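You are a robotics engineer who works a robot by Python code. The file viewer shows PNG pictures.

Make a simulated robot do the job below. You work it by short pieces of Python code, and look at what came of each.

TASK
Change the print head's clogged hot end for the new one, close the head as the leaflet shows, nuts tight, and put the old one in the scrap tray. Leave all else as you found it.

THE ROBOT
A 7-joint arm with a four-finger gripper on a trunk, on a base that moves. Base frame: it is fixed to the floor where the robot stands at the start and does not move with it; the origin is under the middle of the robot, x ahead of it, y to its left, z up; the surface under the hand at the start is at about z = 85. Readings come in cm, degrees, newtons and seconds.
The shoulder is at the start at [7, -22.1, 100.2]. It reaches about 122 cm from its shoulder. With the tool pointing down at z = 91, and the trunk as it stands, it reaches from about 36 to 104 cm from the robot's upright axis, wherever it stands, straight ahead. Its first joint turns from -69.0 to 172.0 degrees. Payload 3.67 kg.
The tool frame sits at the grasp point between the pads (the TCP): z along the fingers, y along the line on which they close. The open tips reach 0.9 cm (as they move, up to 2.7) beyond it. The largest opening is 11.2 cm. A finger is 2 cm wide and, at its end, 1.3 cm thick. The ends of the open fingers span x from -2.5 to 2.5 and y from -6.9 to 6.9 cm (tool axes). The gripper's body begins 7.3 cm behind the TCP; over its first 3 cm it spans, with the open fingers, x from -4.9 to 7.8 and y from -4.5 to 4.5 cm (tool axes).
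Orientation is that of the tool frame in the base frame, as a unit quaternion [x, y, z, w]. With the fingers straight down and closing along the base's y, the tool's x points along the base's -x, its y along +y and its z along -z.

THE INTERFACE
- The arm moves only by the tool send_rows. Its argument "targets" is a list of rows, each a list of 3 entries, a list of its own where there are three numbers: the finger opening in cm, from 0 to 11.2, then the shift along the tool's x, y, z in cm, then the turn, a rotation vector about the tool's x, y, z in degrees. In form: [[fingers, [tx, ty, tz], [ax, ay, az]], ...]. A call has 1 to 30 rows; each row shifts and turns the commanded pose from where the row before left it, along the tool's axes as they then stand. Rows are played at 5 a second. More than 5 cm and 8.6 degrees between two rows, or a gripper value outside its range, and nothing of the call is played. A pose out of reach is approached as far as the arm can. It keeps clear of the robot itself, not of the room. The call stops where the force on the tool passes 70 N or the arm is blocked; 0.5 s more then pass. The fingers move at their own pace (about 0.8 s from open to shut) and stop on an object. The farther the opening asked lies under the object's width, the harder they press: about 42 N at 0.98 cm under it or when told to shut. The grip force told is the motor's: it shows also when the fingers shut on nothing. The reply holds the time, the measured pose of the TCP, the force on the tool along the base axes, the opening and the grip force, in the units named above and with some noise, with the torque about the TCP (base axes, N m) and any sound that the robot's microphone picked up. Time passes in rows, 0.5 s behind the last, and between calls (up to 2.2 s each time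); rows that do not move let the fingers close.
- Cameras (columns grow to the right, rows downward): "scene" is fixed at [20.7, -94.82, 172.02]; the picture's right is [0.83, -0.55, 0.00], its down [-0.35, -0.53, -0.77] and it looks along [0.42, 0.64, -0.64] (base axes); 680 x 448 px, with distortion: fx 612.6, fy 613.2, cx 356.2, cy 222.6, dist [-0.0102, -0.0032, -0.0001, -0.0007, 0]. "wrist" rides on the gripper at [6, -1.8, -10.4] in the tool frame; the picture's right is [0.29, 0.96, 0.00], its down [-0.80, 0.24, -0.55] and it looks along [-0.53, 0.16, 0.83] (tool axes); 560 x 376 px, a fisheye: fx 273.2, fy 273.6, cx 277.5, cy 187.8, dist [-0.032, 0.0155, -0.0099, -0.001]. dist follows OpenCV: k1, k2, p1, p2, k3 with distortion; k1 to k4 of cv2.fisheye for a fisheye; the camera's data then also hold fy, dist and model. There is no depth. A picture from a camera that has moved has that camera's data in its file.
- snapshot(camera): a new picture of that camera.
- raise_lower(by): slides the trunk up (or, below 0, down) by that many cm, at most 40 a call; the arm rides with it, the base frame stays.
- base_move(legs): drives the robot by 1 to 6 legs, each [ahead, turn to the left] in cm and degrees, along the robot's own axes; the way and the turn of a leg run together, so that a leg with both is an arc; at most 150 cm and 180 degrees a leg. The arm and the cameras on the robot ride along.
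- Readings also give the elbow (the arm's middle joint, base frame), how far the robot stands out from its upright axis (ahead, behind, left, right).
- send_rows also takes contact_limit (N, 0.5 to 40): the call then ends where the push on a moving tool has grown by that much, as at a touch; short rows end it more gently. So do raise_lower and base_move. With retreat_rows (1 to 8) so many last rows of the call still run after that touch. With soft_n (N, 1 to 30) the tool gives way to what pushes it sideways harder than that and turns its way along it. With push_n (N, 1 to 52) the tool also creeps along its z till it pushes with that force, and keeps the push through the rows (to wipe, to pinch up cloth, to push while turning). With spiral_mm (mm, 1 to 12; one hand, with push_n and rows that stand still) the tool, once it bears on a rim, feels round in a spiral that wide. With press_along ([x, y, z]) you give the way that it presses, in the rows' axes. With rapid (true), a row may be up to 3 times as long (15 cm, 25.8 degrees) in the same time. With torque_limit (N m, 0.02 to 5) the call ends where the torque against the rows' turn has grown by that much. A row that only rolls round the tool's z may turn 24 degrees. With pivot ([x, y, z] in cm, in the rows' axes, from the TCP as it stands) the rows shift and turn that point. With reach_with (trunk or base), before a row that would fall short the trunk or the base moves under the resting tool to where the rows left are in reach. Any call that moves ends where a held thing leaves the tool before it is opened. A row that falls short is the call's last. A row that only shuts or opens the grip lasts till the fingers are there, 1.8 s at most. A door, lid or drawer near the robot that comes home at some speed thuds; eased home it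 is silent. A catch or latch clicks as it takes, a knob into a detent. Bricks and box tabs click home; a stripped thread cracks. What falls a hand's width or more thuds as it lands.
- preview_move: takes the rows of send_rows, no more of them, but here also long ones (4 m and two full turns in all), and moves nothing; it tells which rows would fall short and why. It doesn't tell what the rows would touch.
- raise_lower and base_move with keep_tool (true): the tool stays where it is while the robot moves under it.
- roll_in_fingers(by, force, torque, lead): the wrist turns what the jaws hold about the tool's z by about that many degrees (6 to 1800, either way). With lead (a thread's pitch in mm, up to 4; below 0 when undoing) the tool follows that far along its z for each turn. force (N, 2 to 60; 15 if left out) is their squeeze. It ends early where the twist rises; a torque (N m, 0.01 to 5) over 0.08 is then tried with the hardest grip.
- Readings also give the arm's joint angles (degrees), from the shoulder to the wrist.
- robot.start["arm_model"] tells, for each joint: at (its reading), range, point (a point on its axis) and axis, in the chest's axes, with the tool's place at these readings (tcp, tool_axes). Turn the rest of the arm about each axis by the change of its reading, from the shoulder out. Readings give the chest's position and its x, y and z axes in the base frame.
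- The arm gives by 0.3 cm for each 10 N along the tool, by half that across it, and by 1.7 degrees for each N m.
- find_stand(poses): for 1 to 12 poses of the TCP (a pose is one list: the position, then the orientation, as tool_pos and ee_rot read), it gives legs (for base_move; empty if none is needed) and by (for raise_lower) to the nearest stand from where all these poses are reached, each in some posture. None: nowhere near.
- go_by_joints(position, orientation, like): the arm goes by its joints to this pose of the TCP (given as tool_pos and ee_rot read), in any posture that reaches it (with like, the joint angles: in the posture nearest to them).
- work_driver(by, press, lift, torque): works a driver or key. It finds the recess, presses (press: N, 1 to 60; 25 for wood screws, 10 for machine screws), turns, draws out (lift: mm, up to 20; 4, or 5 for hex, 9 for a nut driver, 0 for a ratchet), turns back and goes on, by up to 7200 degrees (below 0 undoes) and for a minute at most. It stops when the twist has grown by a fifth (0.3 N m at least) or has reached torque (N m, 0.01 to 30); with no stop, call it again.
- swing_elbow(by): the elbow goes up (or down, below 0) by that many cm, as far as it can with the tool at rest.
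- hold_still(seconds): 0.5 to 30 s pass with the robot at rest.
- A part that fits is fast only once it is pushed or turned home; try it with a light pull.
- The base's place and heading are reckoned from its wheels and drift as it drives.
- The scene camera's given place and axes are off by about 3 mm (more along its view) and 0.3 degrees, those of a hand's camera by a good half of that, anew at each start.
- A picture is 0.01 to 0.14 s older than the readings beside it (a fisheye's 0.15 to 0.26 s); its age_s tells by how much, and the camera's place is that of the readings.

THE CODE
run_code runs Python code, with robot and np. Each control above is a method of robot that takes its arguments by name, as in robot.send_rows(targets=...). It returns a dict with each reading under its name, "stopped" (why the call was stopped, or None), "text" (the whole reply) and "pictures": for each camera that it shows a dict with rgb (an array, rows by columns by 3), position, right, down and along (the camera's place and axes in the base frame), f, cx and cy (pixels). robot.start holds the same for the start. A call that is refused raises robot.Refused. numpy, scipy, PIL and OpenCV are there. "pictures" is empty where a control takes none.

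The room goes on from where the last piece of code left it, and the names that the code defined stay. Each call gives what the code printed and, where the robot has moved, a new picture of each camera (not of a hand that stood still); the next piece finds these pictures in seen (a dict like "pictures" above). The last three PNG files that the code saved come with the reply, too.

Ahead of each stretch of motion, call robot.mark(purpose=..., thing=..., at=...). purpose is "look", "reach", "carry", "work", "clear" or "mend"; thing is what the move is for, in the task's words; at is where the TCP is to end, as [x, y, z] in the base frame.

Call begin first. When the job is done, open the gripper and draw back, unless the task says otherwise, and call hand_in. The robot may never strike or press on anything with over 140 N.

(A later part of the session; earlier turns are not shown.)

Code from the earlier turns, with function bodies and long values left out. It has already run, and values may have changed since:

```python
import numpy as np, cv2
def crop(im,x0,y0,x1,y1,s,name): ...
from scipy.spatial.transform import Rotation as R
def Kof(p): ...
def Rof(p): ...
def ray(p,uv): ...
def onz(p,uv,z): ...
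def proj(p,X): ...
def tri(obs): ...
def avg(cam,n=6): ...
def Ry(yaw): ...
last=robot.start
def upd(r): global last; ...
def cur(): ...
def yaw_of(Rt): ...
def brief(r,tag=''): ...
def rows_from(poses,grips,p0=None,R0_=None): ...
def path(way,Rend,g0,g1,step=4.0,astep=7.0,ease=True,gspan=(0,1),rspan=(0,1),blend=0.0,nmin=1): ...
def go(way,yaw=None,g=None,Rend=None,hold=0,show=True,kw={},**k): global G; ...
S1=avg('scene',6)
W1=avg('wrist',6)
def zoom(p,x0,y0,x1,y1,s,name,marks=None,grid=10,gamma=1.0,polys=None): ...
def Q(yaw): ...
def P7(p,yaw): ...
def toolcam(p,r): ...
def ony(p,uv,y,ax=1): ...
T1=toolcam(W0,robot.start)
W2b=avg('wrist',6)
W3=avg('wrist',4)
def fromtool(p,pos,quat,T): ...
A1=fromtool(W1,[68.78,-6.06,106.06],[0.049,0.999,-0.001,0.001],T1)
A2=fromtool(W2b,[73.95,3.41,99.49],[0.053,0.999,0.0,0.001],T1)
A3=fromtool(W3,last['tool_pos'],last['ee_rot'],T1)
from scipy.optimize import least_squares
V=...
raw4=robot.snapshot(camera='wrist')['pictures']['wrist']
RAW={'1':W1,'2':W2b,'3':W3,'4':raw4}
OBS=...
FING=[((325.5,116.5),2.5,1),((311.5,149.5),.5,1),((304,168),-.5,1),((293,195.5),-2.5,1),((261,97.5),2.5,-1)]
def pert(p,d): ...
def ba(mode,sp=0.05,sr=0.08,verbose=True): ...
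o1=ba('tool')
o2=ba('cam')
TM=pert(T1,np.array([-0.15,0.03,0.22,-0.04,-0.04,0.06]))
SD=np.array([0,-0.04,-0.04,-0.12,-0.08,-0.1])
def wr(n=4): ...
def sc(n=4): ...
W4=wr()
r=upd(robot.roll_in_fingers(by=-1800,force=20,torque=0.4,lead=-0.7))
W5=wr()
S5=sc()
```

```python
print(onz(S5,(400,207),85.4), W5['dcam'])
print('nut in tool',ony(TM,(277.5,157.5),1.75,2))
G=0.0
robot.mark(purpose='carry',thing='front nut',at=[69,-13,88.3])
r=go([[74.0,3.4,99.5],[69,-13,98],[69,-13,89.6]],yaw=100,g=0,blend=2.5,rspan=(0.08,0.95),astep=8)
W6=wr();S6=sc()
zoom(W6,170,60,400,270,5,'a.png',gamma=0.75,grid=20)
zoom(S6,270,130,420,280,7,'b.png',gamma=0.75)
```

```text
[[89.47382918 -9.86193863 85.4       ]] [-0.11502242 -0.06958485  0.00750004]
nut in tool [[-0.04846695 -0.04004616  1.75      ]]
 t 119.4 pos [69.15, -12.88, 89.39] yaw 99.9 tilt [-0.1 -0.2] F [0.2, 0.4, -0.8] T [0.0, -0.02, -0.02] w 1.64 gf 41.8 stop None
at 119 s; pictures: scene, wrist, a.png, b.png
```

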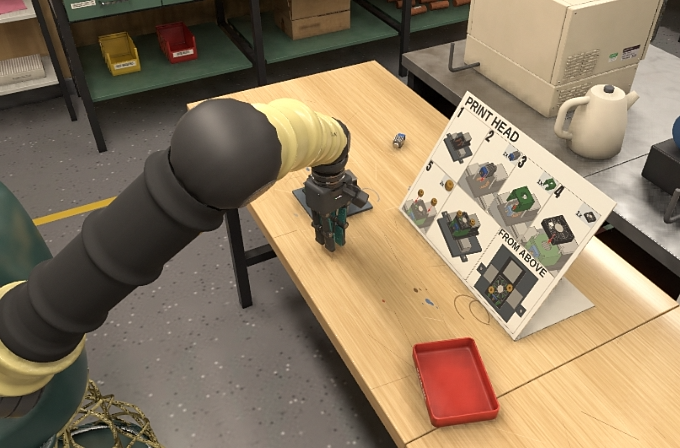

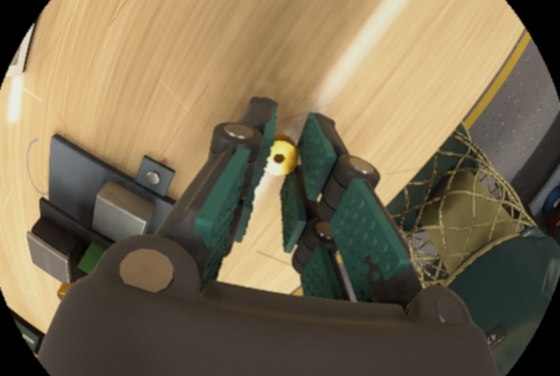

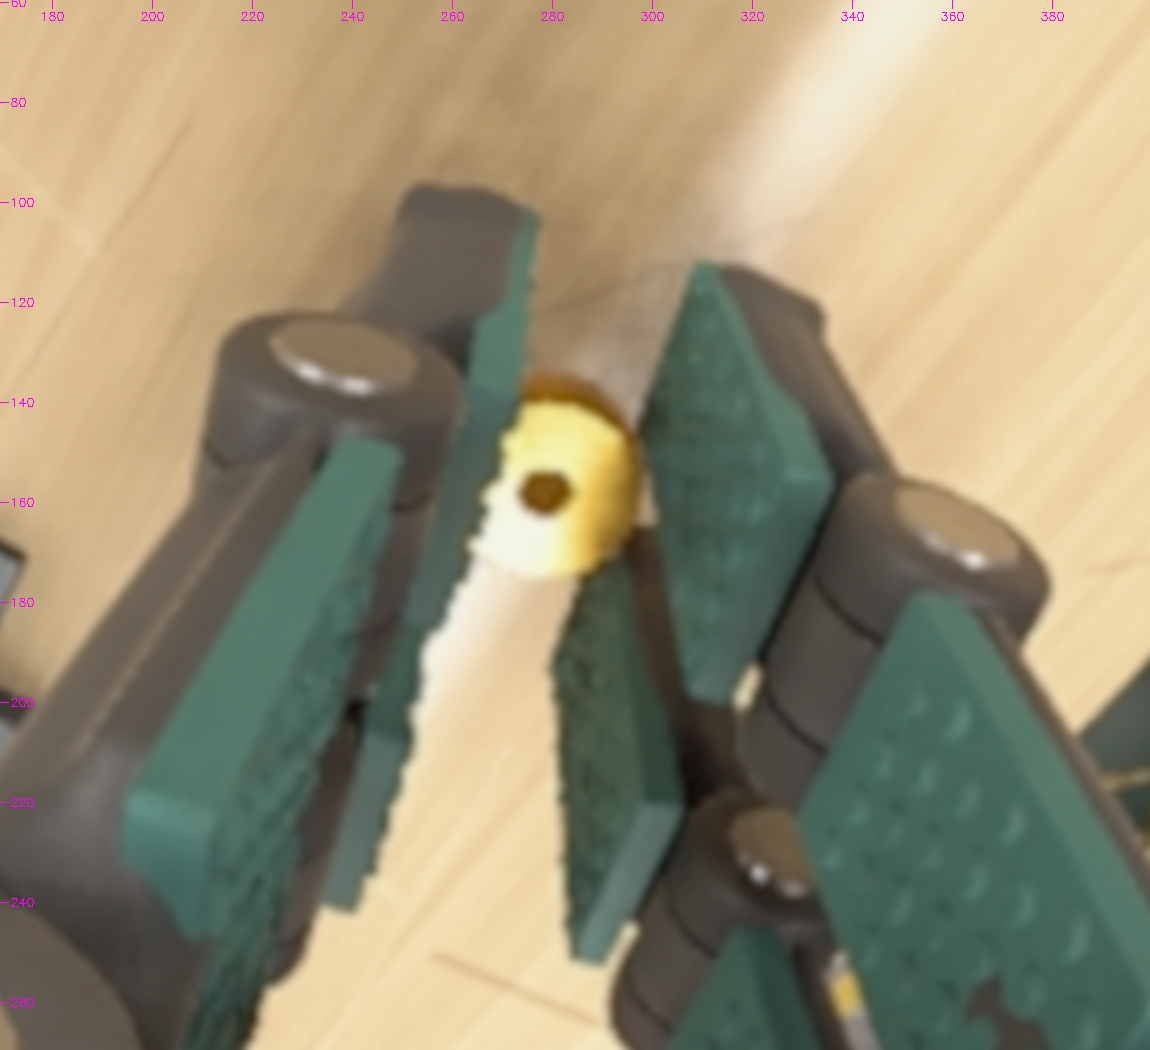

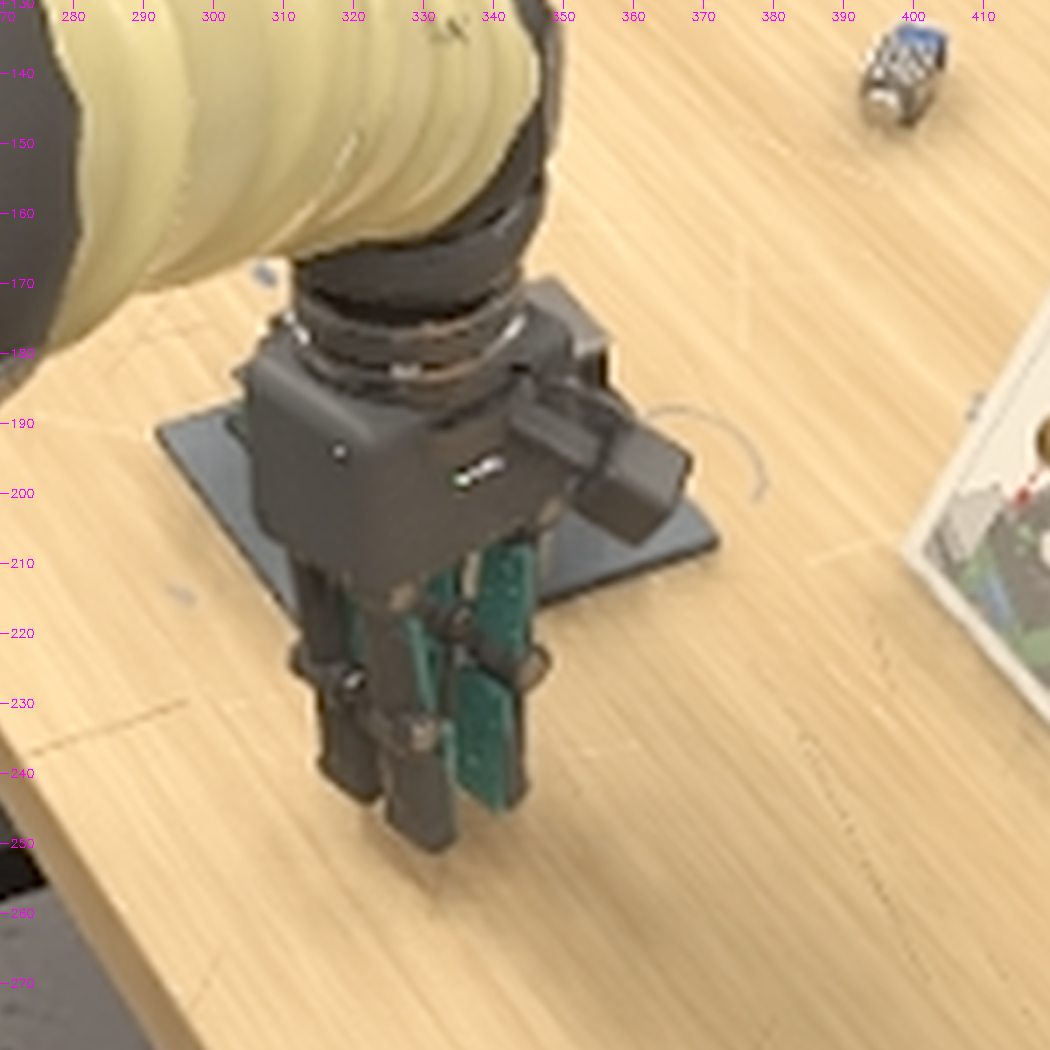

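```python
def down(dz,step=0.2,lim=3,g=None,show=True):
    g=G if g is None else g
    n=int(np.ceil(dz/step-1e-6)); p,Rc=cur(); t=Rc.inv().apply([0,0,-dz/n])
    r=upd(robot.send_rows(targets=[[g,[float(x) for x in t],[0,0,0]]]*n,contact_limit=lim))
    if show: brief(r,'down')
    return r
def grip(g,n=1):
    global G
    G=g; r=upd(robot.send_rows(targets=[[g,[0,0,0],[0,0,0]]]*n)); brief(r,'grip'); return r
r=down(1.8,0.2,3); print(r['text'])
```

```text
down t 121.9 pos [69.27, -13.01, 88.12] yaw 99.9 tilt [-0.1 -0.2] F [0.2, 1.3, 0.4] T [-0.05, -0.01, -0.01] w 1.64 gf 41.9 stop stopped in row 9: the force on the tool changed by as much as was asked; the commanded pose now lies on the row's line, as far along as the tool got
time_s: 121.9
tool_pos: [69.27, -13.01, 88.12]
ee_rot: [0.765, -0.643, 0.001, 0.002]
ft_force: [0.2, 1.3, 0.4]
ft_torque: [-0.05, -0.01, -0.01]
grip_width: 1.64
finger_force: 41.9
joint angles: [140.5, 24.3, 33.9, 109.7, -48.9, -55.6, -51.3]
elbow: [39.92, -41.64, 135.43]
joints allow a turn about the tool's z of: [200.0, -130.0]
trunk travel left (down, up): [-45.0, 39.0]
robot x, y, heading: [-0.14, 0.2, -0.1]
stands out: [76.0, 28.0, 30.0, 50.9]
chest position: [-0.05, -0.1, 100.23]
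chest axes: [[1.0, 0.0, -0.0001], [0.0, 1.0, 0.0003], [0.0001, -0.0003, 1.0]]
stopped in row 9: the force on the tool changed by as much as was asked; the commanded pose now lies on the row's line, as far along as the tool got
at 122 s; pictures: scene, wrist
```

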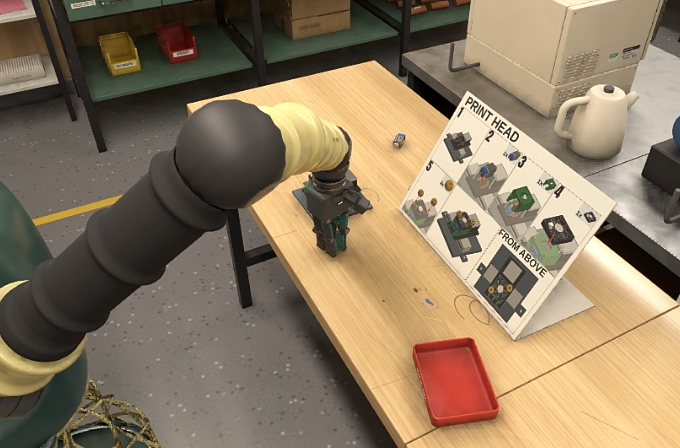

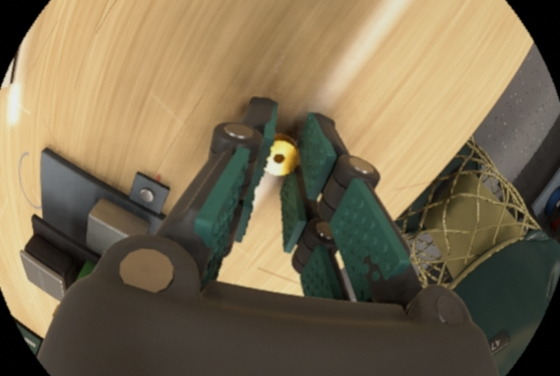

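```python
PARK1=(np.array(last['tool_pos']),yaw_of(cur()[1]))
robot.mark(purpose='clear',thing='front nut',at=[69.3,-13,97])
grip(3.2)
W7=wr()
robot.mark(purpose='reach',thing='rear nut',at=[77.75,-1.0,97.6])
r=go([[69.27,-13.01,99.5],[77.75,-1.0,100.5],[77.75,-1.0,97.6]],yaw=-6,g=3.2,blend=3,rspan=(0.1,0.95),astep=8,hold=1)
W8=wr();S8=sc()
zoom(W7,220,100,340,220,6,'c.png',gamma=0.75,grid=20)
zoom(W8,170,40,400,250,5,'a.png',gamma=0.75,grid=20,marks=proj(W8,[[77.78,-1.0,93.68],[74.2,3.35,92.8],[78.15,2.96,92.35]]))
zoom(S8,270,130,420,280,7,'b.png',gamma=0.75)
print(W8['dcam'])
```

```text
grip t 122.4 pos [69.29, -13.04, 88.09] yaw 99.9 tilt [-0.1 -0.2] F [-0.1, 0.2, 0.2] T [0.03, -0.03, -0.01] w 3.26 gf 0.2 stop None
 t 127.2 pos [77.5, -1.01, 97.6] yaw -5.5 tilt [-0.3  0.2] F [0.1, -0.4, 0.7] T [0.01, -0.01, 0.01] w 3.18 gf 0.1 stop None
[ 0.01543808 -0.0684092  -0.05219812]
at 127 s; pictures: scene, wrist, c.png, a.png, b.png
```

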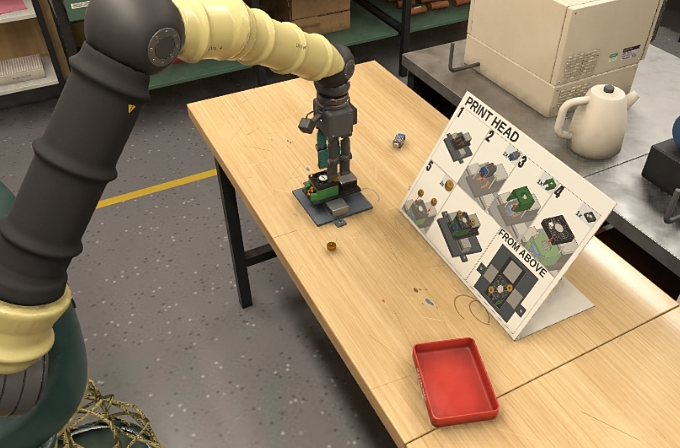

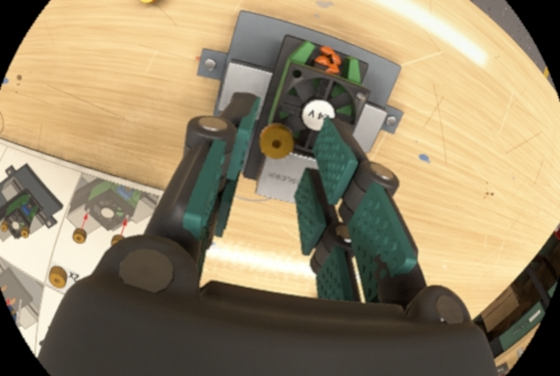

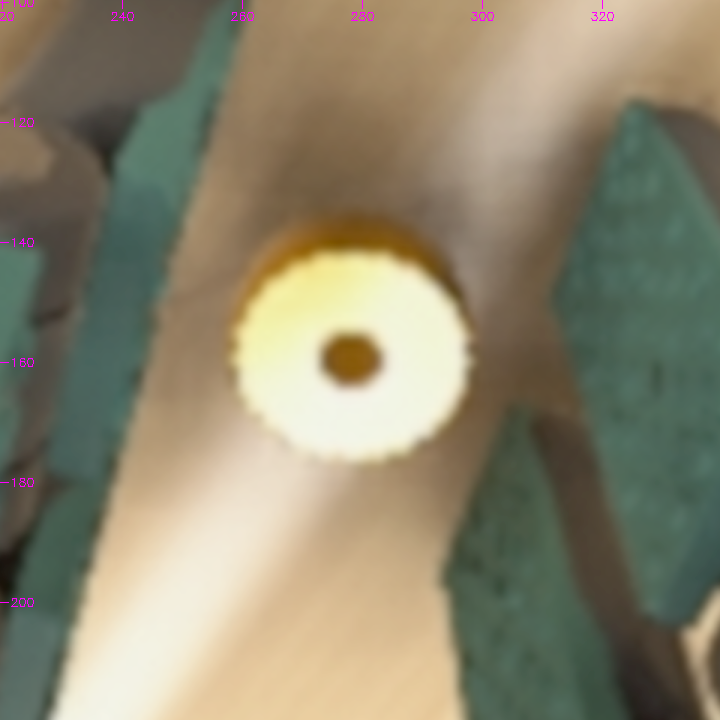

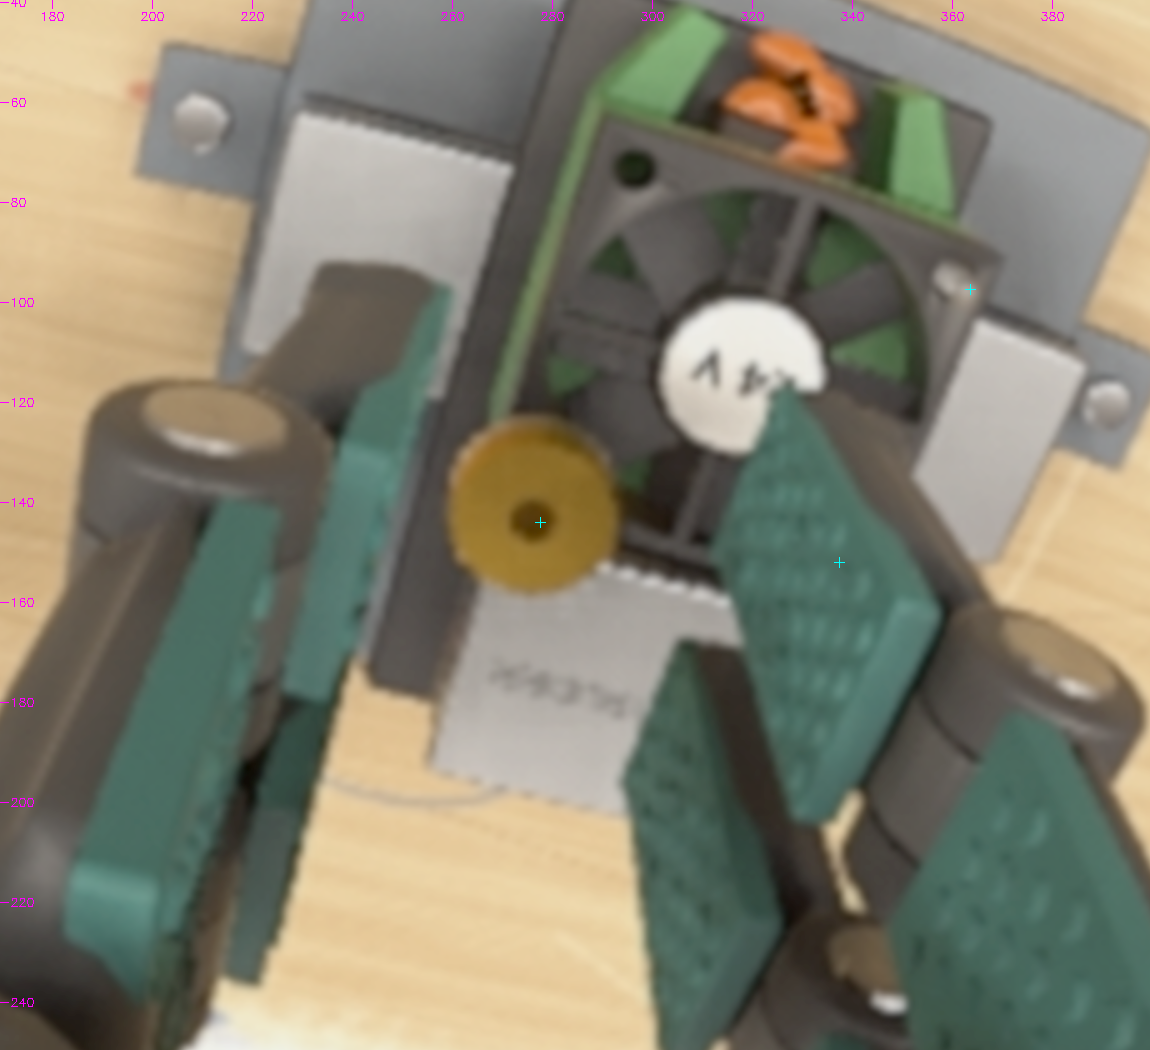

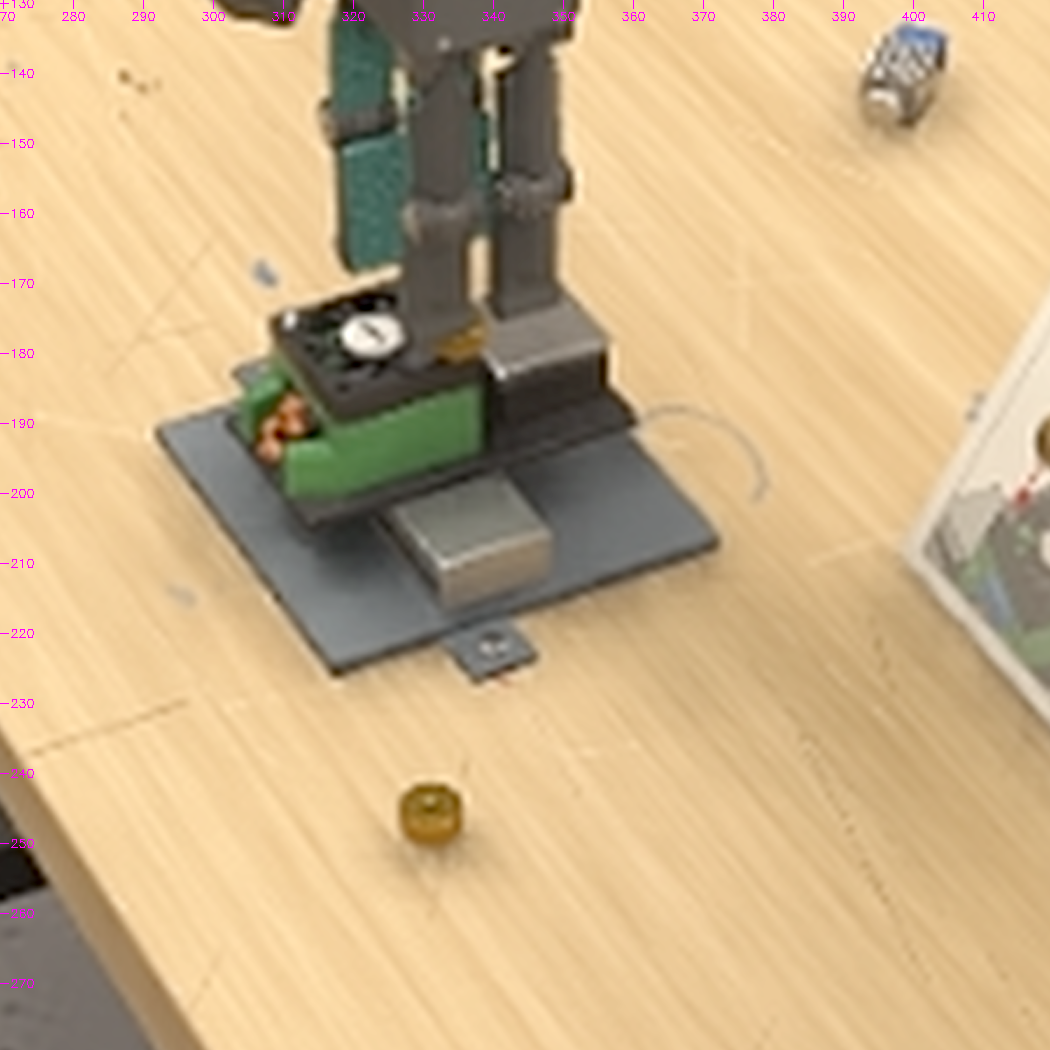

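```python
n=onz(W8,(276.2,143.7),93.66)[0]; print(n, 'parked',onz(W7,(278,159.3),86.5))
tgt=np.array([n[0],n[1],95.25])+(np.array(last['tool_pos'])-W8['tcp'])*[1,1,0]
r=go(tgt,yaw=-6,g=3.2,step=0.8,kw=dict(contact_limit=5),hold=1)
W9=wr()
zoom(W9,220,100,340,220,6,'c.png',gamma=0.75,grid=20,marks=proj(TM,[0,0,last['tool_pos'][2]-93.66]))
```

```text
[77.78729914 -1.0844729  93.66      ] parked [[ 69.22676425 -13.05682772  86.5       ]]
 t 128.7 pos [77.93, -1.06, 95.31] yaw -6.0 tilt [ 0.2 -0. ] F [-0.4, -0.4, 0.7] T [0.02, 0.0, -0.03] w 3.18 gf 0.0 stop None
at 129 s; pictures: scene, wrist, c.png
```

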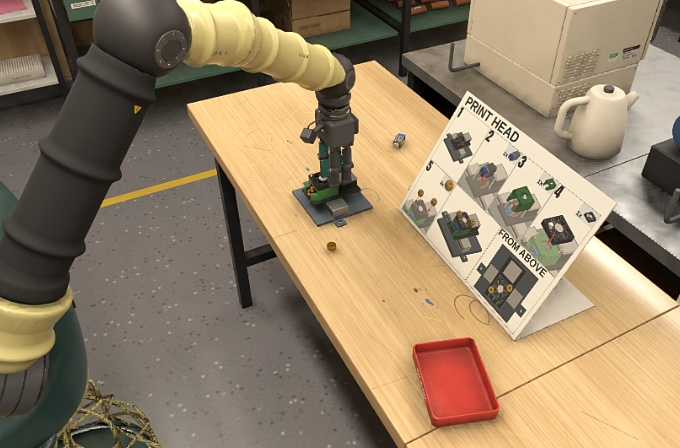

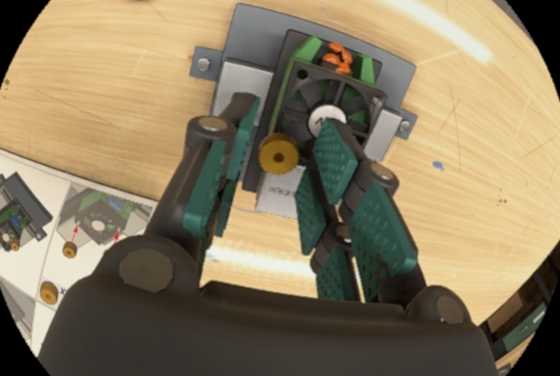

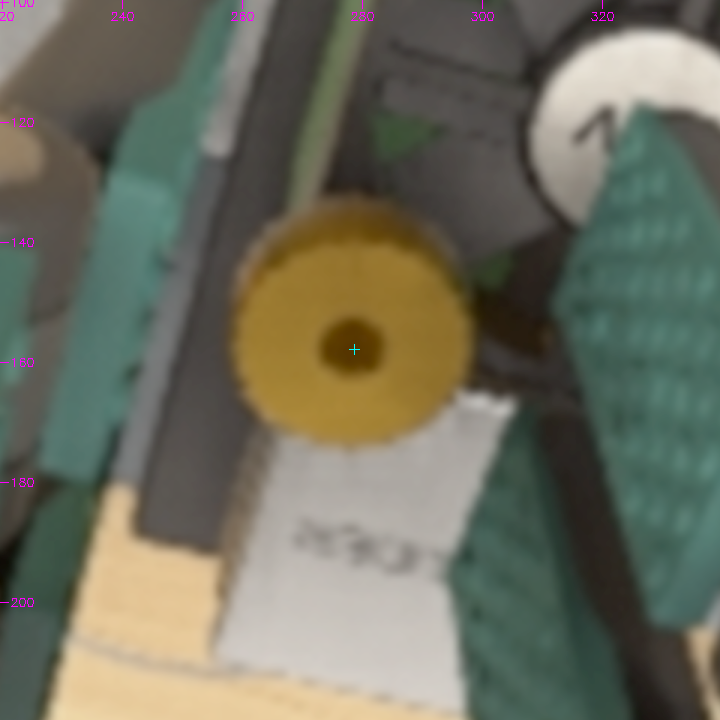

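```python
print(W9['dcam'])
robot.mark(purpose='work',thing='rear nut',at=[77.9,-1.05,95.9])
r=upd(robot.roll_in_fingers(by=-1800,force=20,torque=0.4,lead=-0.7))
print(r['text']);brief(r)
W10=wr();S10=sc()
zoom(W10,170,60,400,270,5,'a.png',gamma=0.75,grid=20)
```

```text
[ 0.05402273  0.08128084 -0.23684093]
time_s: 197.5
tool_pos: [77.72, -1.01, 95.42]
ee_rot: [0.954, 0.299, 0.006, 0.001]
ft_force: [-1.2, 0.6, 0.8]
mean force: [0.1, 0.21, -0.16]
ft_torque: [0.03, -0.02, 0.05]
grip_width: 2.61
finger_force: 0.1
joint angles: [131.2, 17.5, 49.9, 90.7, -49.0, -69.5, -163.4]
elbow: [46.63, -35.25, 131.88]
trunk travel left (down, up): [-45.1, 38.9]
robot x, y, heading: [-0.14, 0.2, -0.1]
stands out: [83.8, 28.0, 30.0, 44.6]
chest position: [-0.04, -0.1, 100.28]
chest axes: [[1.0, 0.0, -0.0002], [0.0, 1.0, 0.0003], [0.0002, -0.0003, 1.0]]
fingers rolled: -1120.0
strokes: 7
 t 197.5 pos [77.72, -1.01, 95.42] yaw -145.2 tilt [0.7 0.1] F [-1.2, 0.6, 0.8] T [0.03, -0.02, 0.05] w 2.61 gf 0.1 stop None
at 198 s; pictures: scene, wrist, a.png
```

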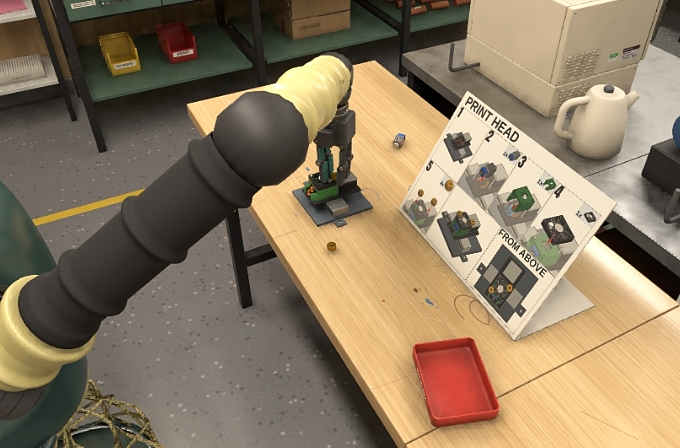

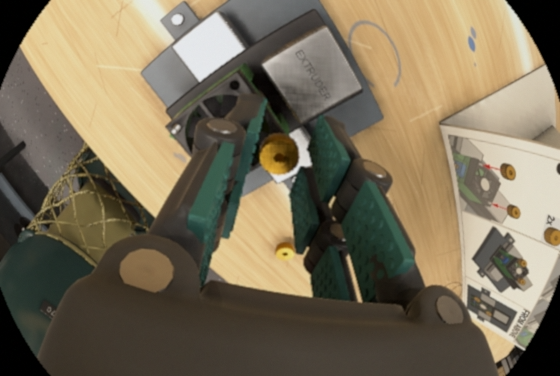

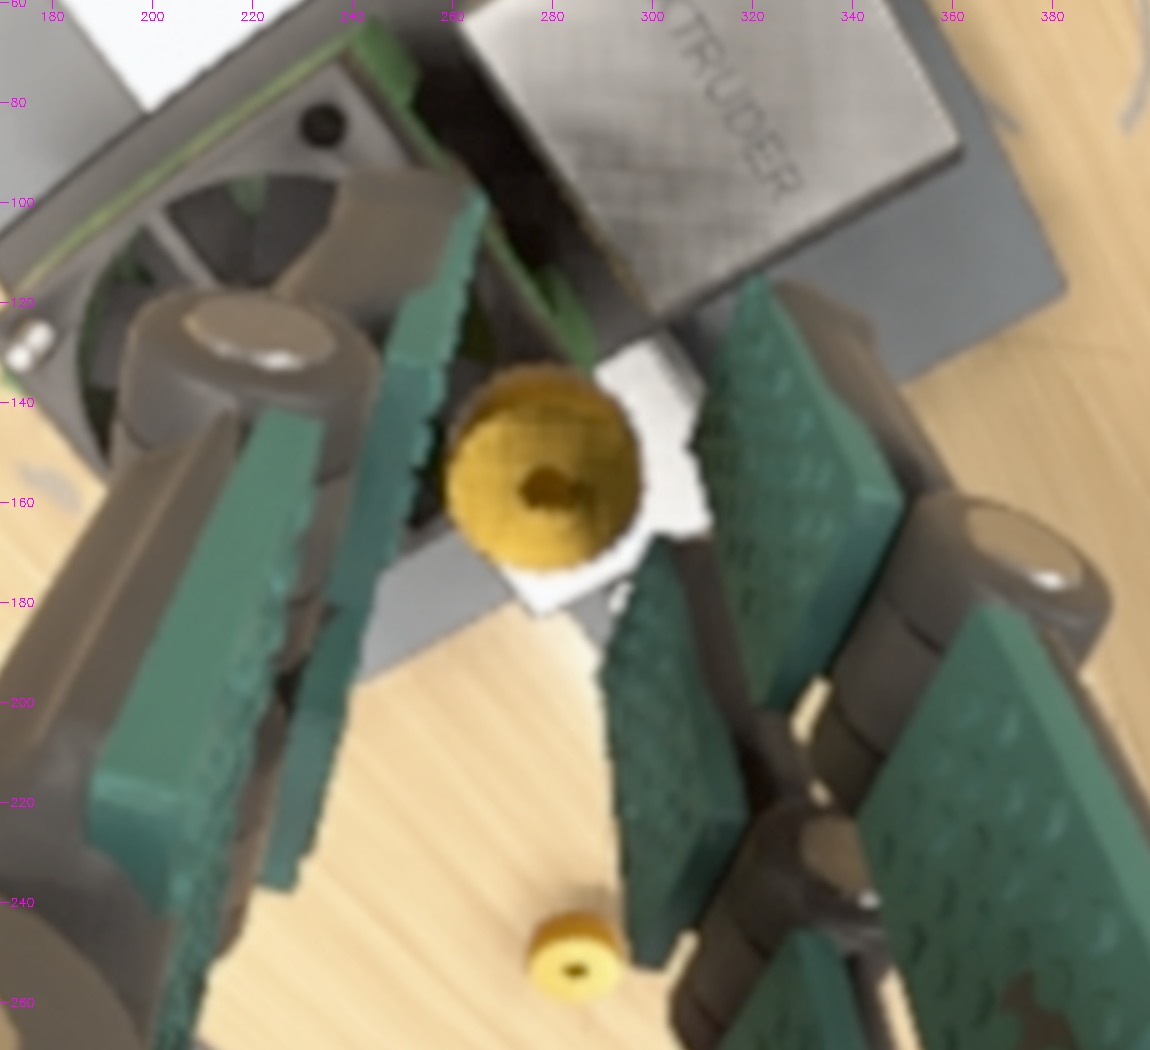

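```python
r=upd(robot.roll_in_fingers(by=-1080,force=20,torque=0.4,lead=-0.7))
print(r['text']);brief(r)
W11=wr();S11=sc()
zoom(W11,170,60,400,270,5,'a.png',gamma=0.75,grid=20)
```

```text
time_s: 227.1
tool_pos: [77.63, -1.03, 96.03]
ee_rot: [0.989, 0.151, 0.007, 0.002]
ft_force: [-0.2, 0.0, 0.0]
ft_torque: [0.01, -0.01, 0.02]
grip_width: 1.65
finger_force: 41.6
joint angles: [124.9, 21.8, 60.4, 90.7, -57.9, -76.6, -140.8]
elbow: [48.57, -38.15, 127.15]
trunk travel left (down, up): [-45.1, 38.9]
robot x, y, heading: [-0.14, 0.2, -0.1]
stands out: [85.3, 28.0, 30.0, 48.0]
chest position: [-0.0, 0.02, 100.41]
chest axes: [[1.0, 0.0, -0.0002], [0.0, 1.0, 0.0003], [0.0002, -0.0003, 1.0]]
fingers rolled: -350.0
strokes: 3
stopped: it has come off its thread and is still held
 t 227.1 pos [77.63, -1.03, 96.03] yaw -162.6 tilt [ 0.8 -0.1] F [-0.2, 0.0, 0.0] T [0.01, -0.01, 0.02] w 1.65 gf 41.6 stop it has come off its thread and is still held
at 227 s; pictures: scene, wrist, a.png
```

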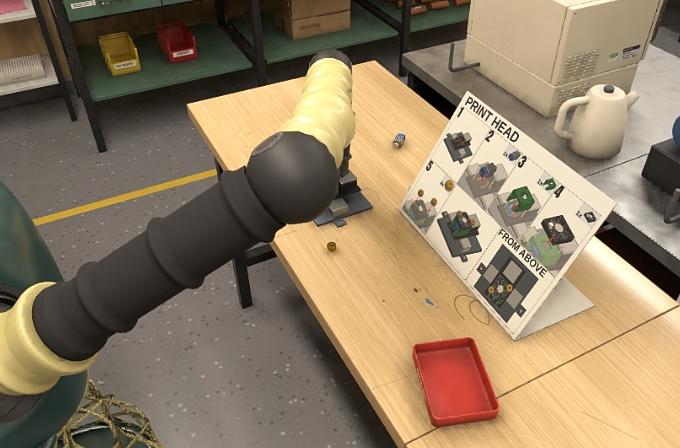

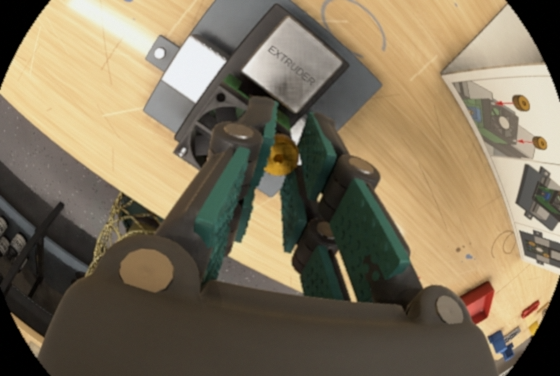

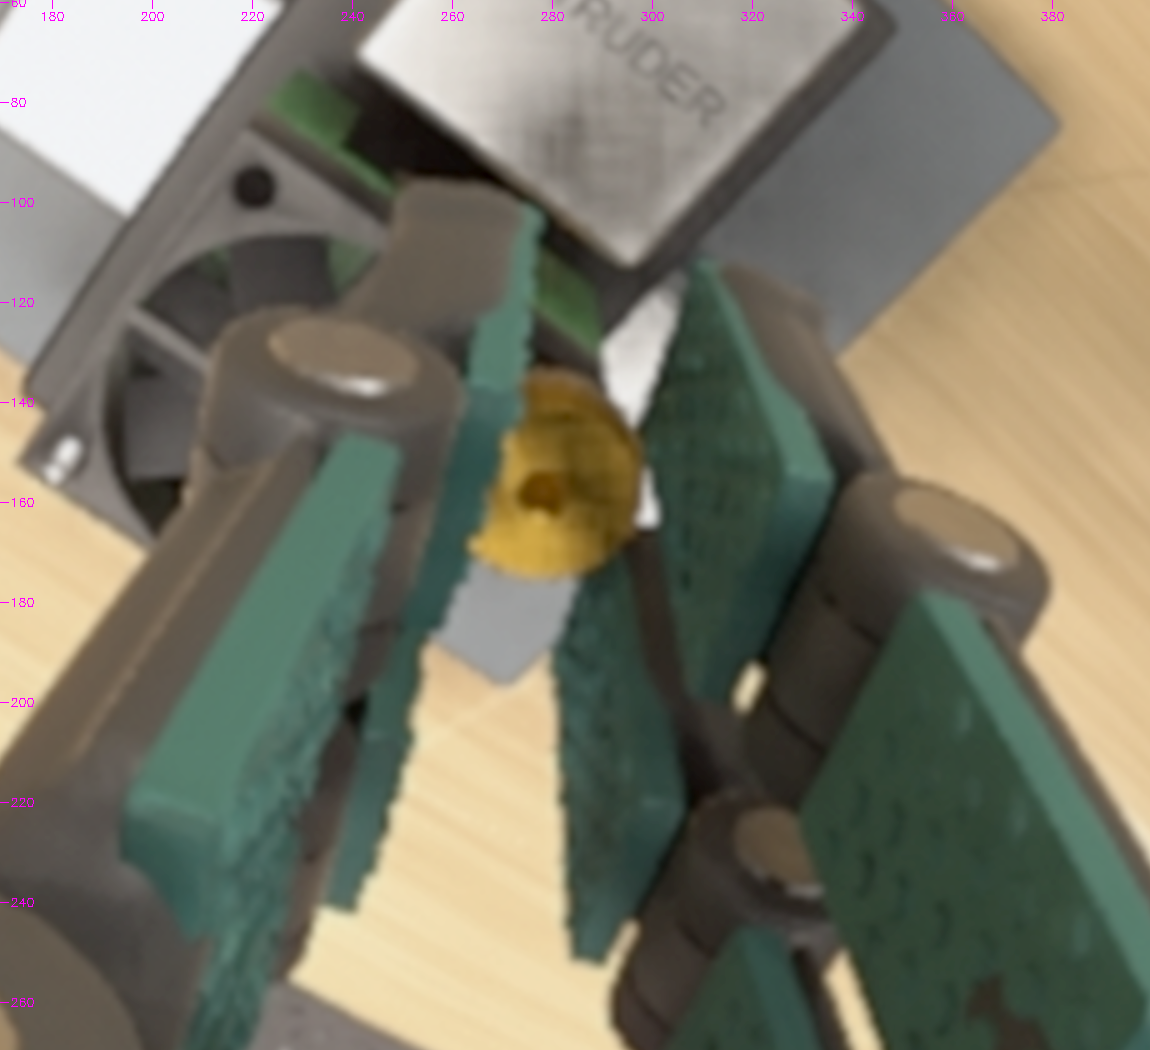

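```python
G=0.0
p=cur()[0]
robot.mark(purpose='carry',thing='rear nut',at=[76.5,-13.5,88.1])
r=go([[p[0],p[1],99.3],[76.5,-13.5,98],[76.5,-13.5,89.3]],yaw=96,g=0,blend=2.5,rspan=(0.08,0.95),astep=8)
r=down(last['tool_pos'][2]-87.5,0.2,3)
if r['stopped'] and r['tool_pos'][2]<88.5:
    PARK2=(np.array(last['tool_pos']),yaw_of(cur()[1]))
    robot.mark(purpose='clear',thing='rear nut',at=[76.5,-13.5,97])
    grip(3.2)
    W12=wr()
    p=cur()[0]
    robot.mark(purpose='reach',thing='fan',at=[76.0,1.18,96.5])
    r=go([[p[0],p[1],99.5],[76.0,1.18,100.5],[76.0,1.18,96.5]],yaw=-6,g=6.4,gspan=(0.35,1),blend=3,rspan=(0.1,0.95),astep=8,hold=1)
    W13=wr();S13=sc()
    zoom(W12,220,100,340,220,6,'c.png',gamma=0.75,grid=20)
    zoom(W13,170,40,400,250,5,'a.png',gamma=0.75,grid=20,marks=proj(W13,[[77.78,-1.0,92.36],[74.2,3.35,92.36],[78.15,2.96,92.35],[73.77,-0.63,92.36]]))
    zoom(S13,270,130,420,280,7,'b.png',gamma=0.75)
    print(W13['dcam'])
```

```text
t 231.4 pos [76.41, -13.58, 89.26] yaw 96.2 tilt [-0.1 -0.1] F [-0.4, -0.1, -1.1] T [0.01, 0.03, 0.0] w 1.65 gf 42.2 stop None
down t 233.7 pos [76.54, -13.54, 88.07] yaw 96.3 tilt [-0.1 -0.1] F [-0.6, -0.5, 0.0] T [0.01, -0.02, 0.01] w 1.65 gf 42.0 stop stopped in row 9: the force on the tool changed by as much as was asked; the commanded pose now lies on the row's line, as far along as the tool got
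grip t 234.2 pos [76.6, -13.48, 87.99] yaw 96.3 tilt [-0.1 -0.1] F [0.8, -0.4, -0.7] T [-0.01, -0.02, 0.03] w 3.23 gf 0.4 stop None
 t 238.7 pos [76.1, 1.01, 96.42] yaw -6.2 tilt [ 0.1 -0. ] F [0.7, -0.9, 0.7] T [0.02, -0.01, -0.02] w 6.42 gf 0.1 stop None
[-0.06432947 -0.04087015  0.00077526]
at 239 s; pictures: scene, wrist, c.png, a.png, b.png
```

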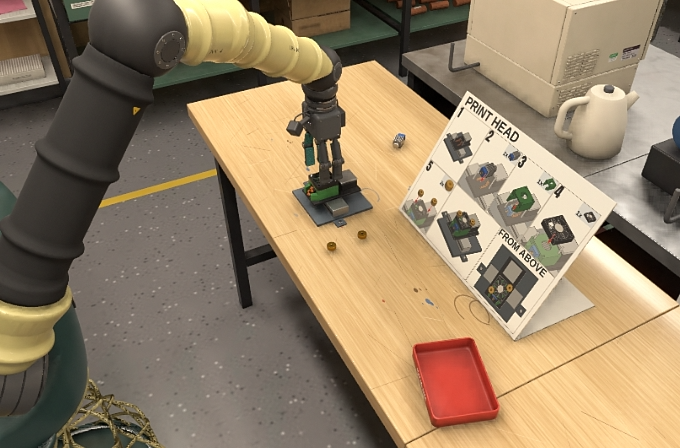

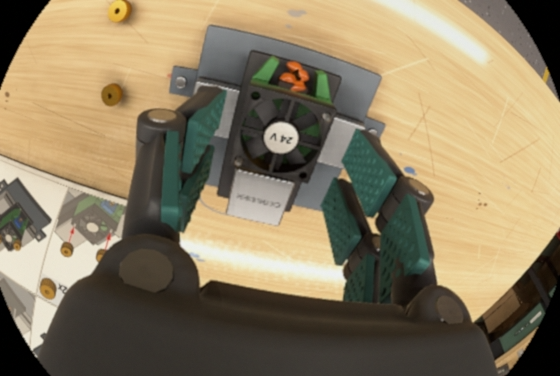

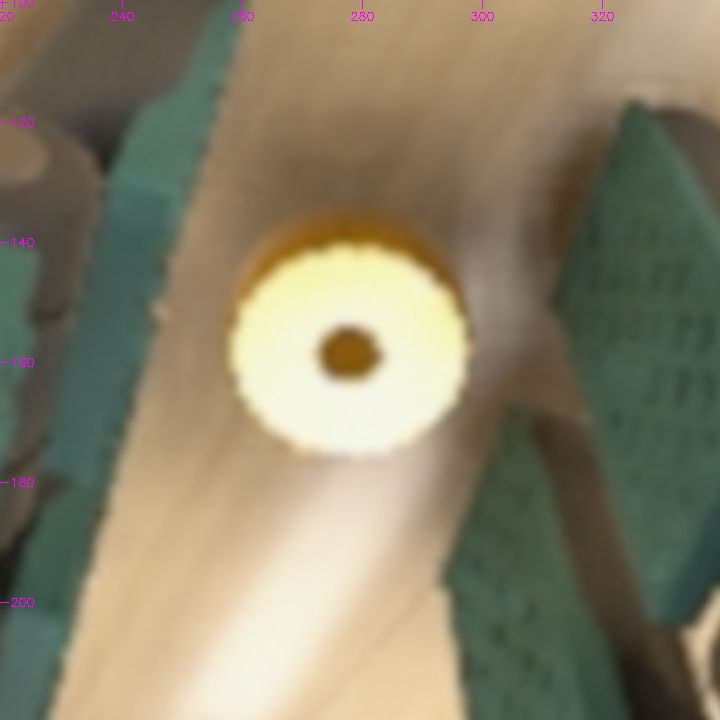

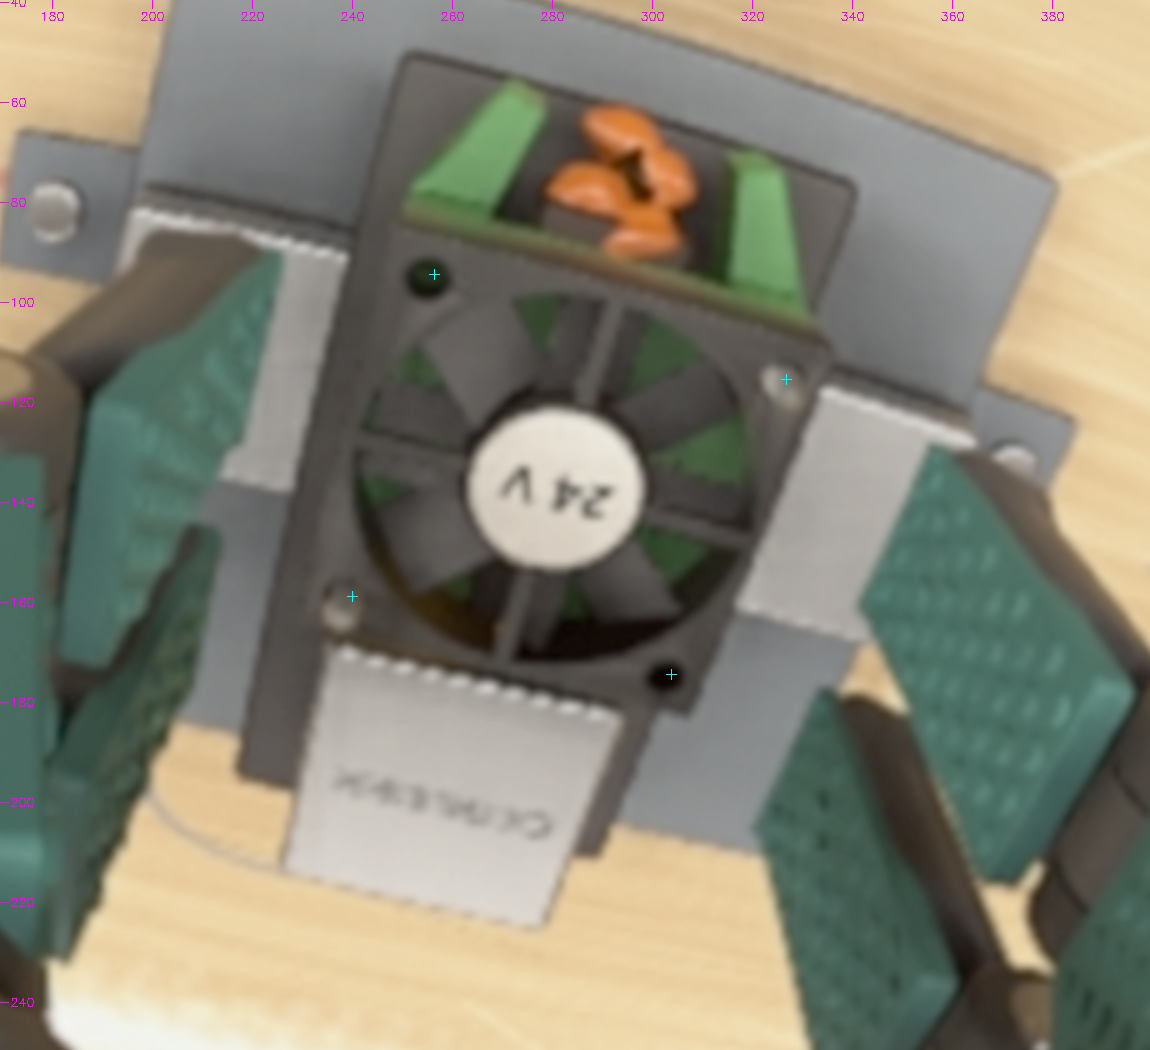

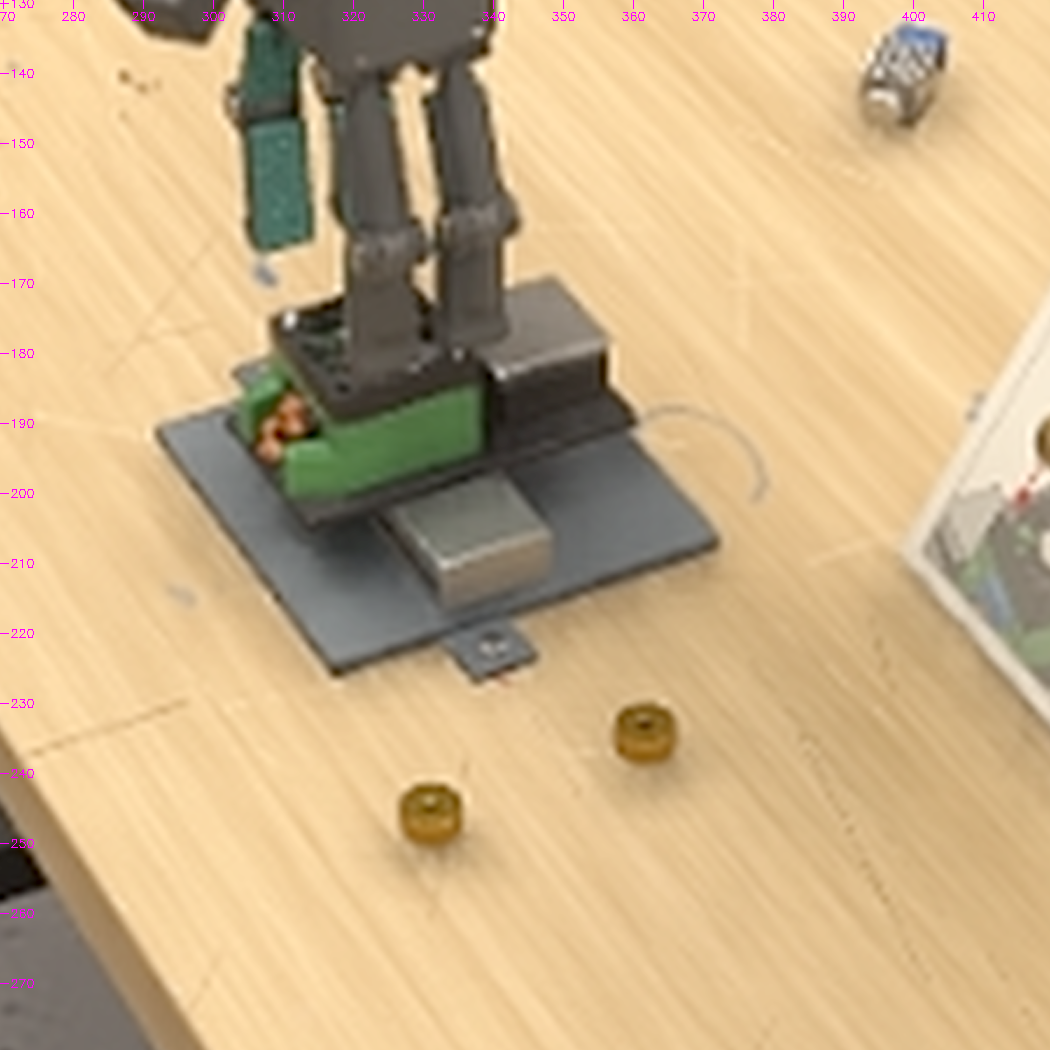

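```python
H=onz(W13,[(255,95),(326,116),(302.3,174.7),(238.5,159)],92.36);print(H.round(2),H.mean(0))
print([round(float(np.degrees(np.arctan2(*(H[a]-H[b])[1::-1]))),1) for a,b in((3,0),(2,1))],[round(float(np.degrees(np.arctan2(*(H[a]-H[b])[1::-1])))-90,1) for a,b in((1,0),(2,3))])
print('hub',onz(W13,(280.7,137.2),92.38))
print('corners',onz(W13,[(249.5,85),(336,108.5),(307.5,182.5)],92.36).round(2))
for uv,x in zip([(356,129),(341.5,160.5),(334,177),(320.5,205),(226,90),(217.5,127)],[2.5,.5,-.5,-2.5,2.5,.5]): print(ony(TM,uv,x,0).round(2),ony(TM,uv,3.26*np.sign(uv[0]-280),1).round(2))
for uv,x in zip([(325.5,116.5),(311.5,149.5),(304,168),(293,195.5),(261,97.5)],[2.5,.5,-.5,-2.5,2.5]): print('3.14',ony(TM,uv,x,0).round(2),ony(TM,uv,1.62*np.sign(uv[0]-280),1).round(2))
print(W13['tcp'])
zoom(S13,295,160,345,210,20,'b.png',gamma=0.6,marks=proj(S13,[[73.2,-1.08,92.36],[73.2,-1.08,91.36],[73.2,-1.08,88.45]]))
```

```text
[[73.81 -0.7  92.36]
 [74.25  3.31 92.36]
 [78.19  2.87 92.36]
 [77.81 -1.09 92.36]] [76.01433565  1.09893369 92.36      ]
[-5.6, -6.4] [-6.2, -5.4]
hub [[75.99143776  1.10542915 92.38      ]]
corners [[73.31 -1.07 92.36]
 [73.7   3.75 92.36]
 [78.68  3.32 92.36]]
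[[2.5  3.19 1.98]] [[2.46 3.26 2.15]]
[[0.5  3.32 2.34]] [[0.57 3.26 2.19]]
[[-0.5   3.28  2.21]] [[-0.47  3.26  2.16]]
[[-2.5   3.29  2.25]] [[-2.45  3.26  2.18]]
[[ 2.5  -3.27  2.06]] [[ 2.52 -3.26  1.99]]
[[ 0.5  -3.29  2.26]] [[ 0.61 -3.26  2.01]]
3.14 [[2.5  1.62 2.36]] [[2.5  1.62 2.35]]
3.14 [[0.5  1.64 2.6 ]] [[0.53 1.62 2.52]]
3.14 [[-0.5   1.55  2.29]] [[-0.63  1.62  2.54]]
3.14 [[-2.5   1.62  2.53]] [[-2.49  1.62  2.52]]
3.14 [[ 2.5  -1.61  2.31]] [[ 2.62 -1.62  1.86]]
[76.07426821  0.99365194 96.42031011]
at 239 s; pictures: b.png
```

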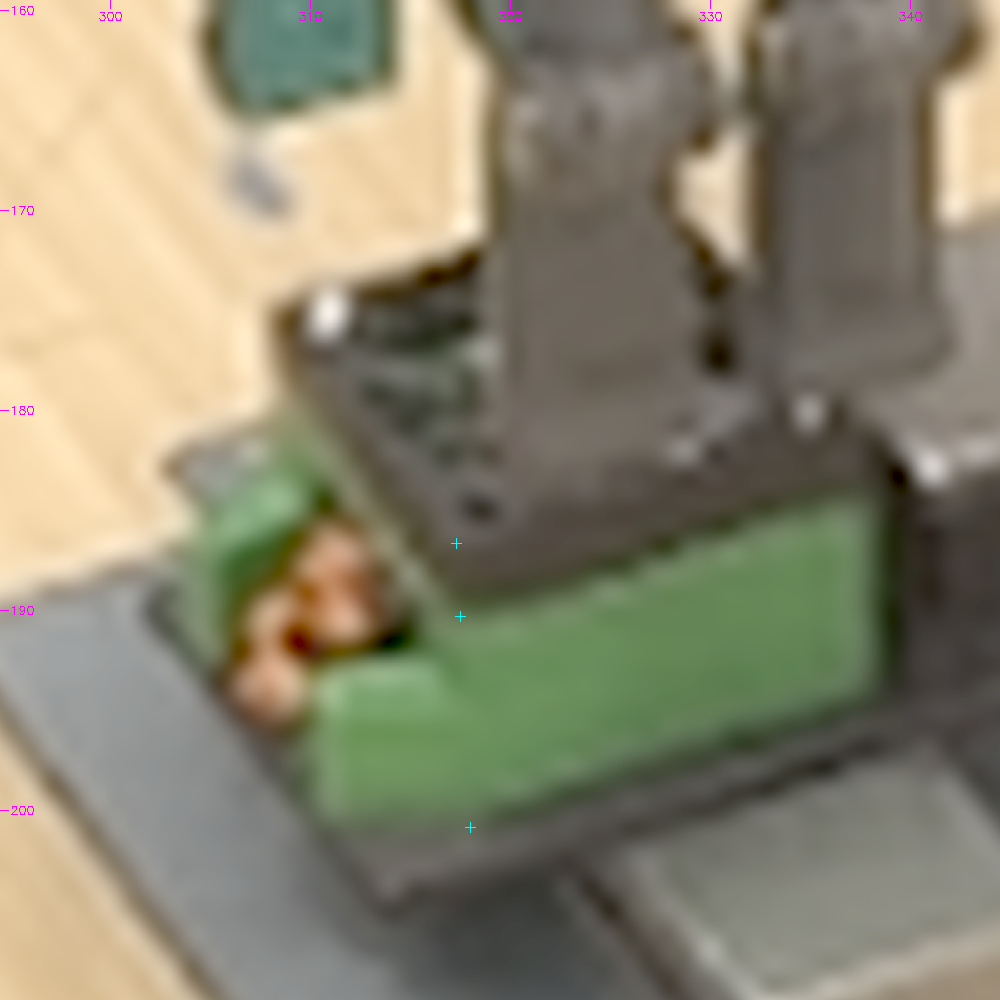

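```python
def off(W): return (np.array(last['tool_pos'])-W['tcp'])
robot.mark(purpose='reach',thing='fan',at=[76.0,1.1,94.08])
r=go(np.array([76.0,1.1,94.08])+off(W13),yaw=-5.9,g=6.4,step=0.8,kw=dict(contact_limit=5),hold=1)
W14=wr()
print(W14['dcam'],onz(W14,proj(W14,[76,1.1,92.36]),92.36))
r=grip(4.4,2)
W15=wr();S15=sc()
FAN_G=(np.array(last['tool_pos']),last['ee_rot'],W15)
zoom(W15,170,60,400,270,5,'a.png',gamma=0.75,grid=20,marks=proj(W15,H))
zoom(S15,295,160,345,210,20,'b.png',gamma=0.6)
```

```text
t 240.1 pos [76.06, 1.3, 94.06] yaw -6.2 tilt [ 0.1 -0. ] F [1.0, -0.2, 0.6] T [0.01, 0.02, 0.0] w 6.42 gf 0.1 stop None
[ 0.11982637 -0.21619137  0.05704243] [[76.    1.1  92.36]]
grip t 240.9 pos [75.9, 1.31, 94.08] yaw -6.2 tilt [ 0.1 -0. ] F [0.2, 0.6, -1.2] T [-0.01, 0.04, 0.03] w 4.99 gf 20.9 stop None
at 241 s; pictures: scene, wrist, a.png, b.png
```

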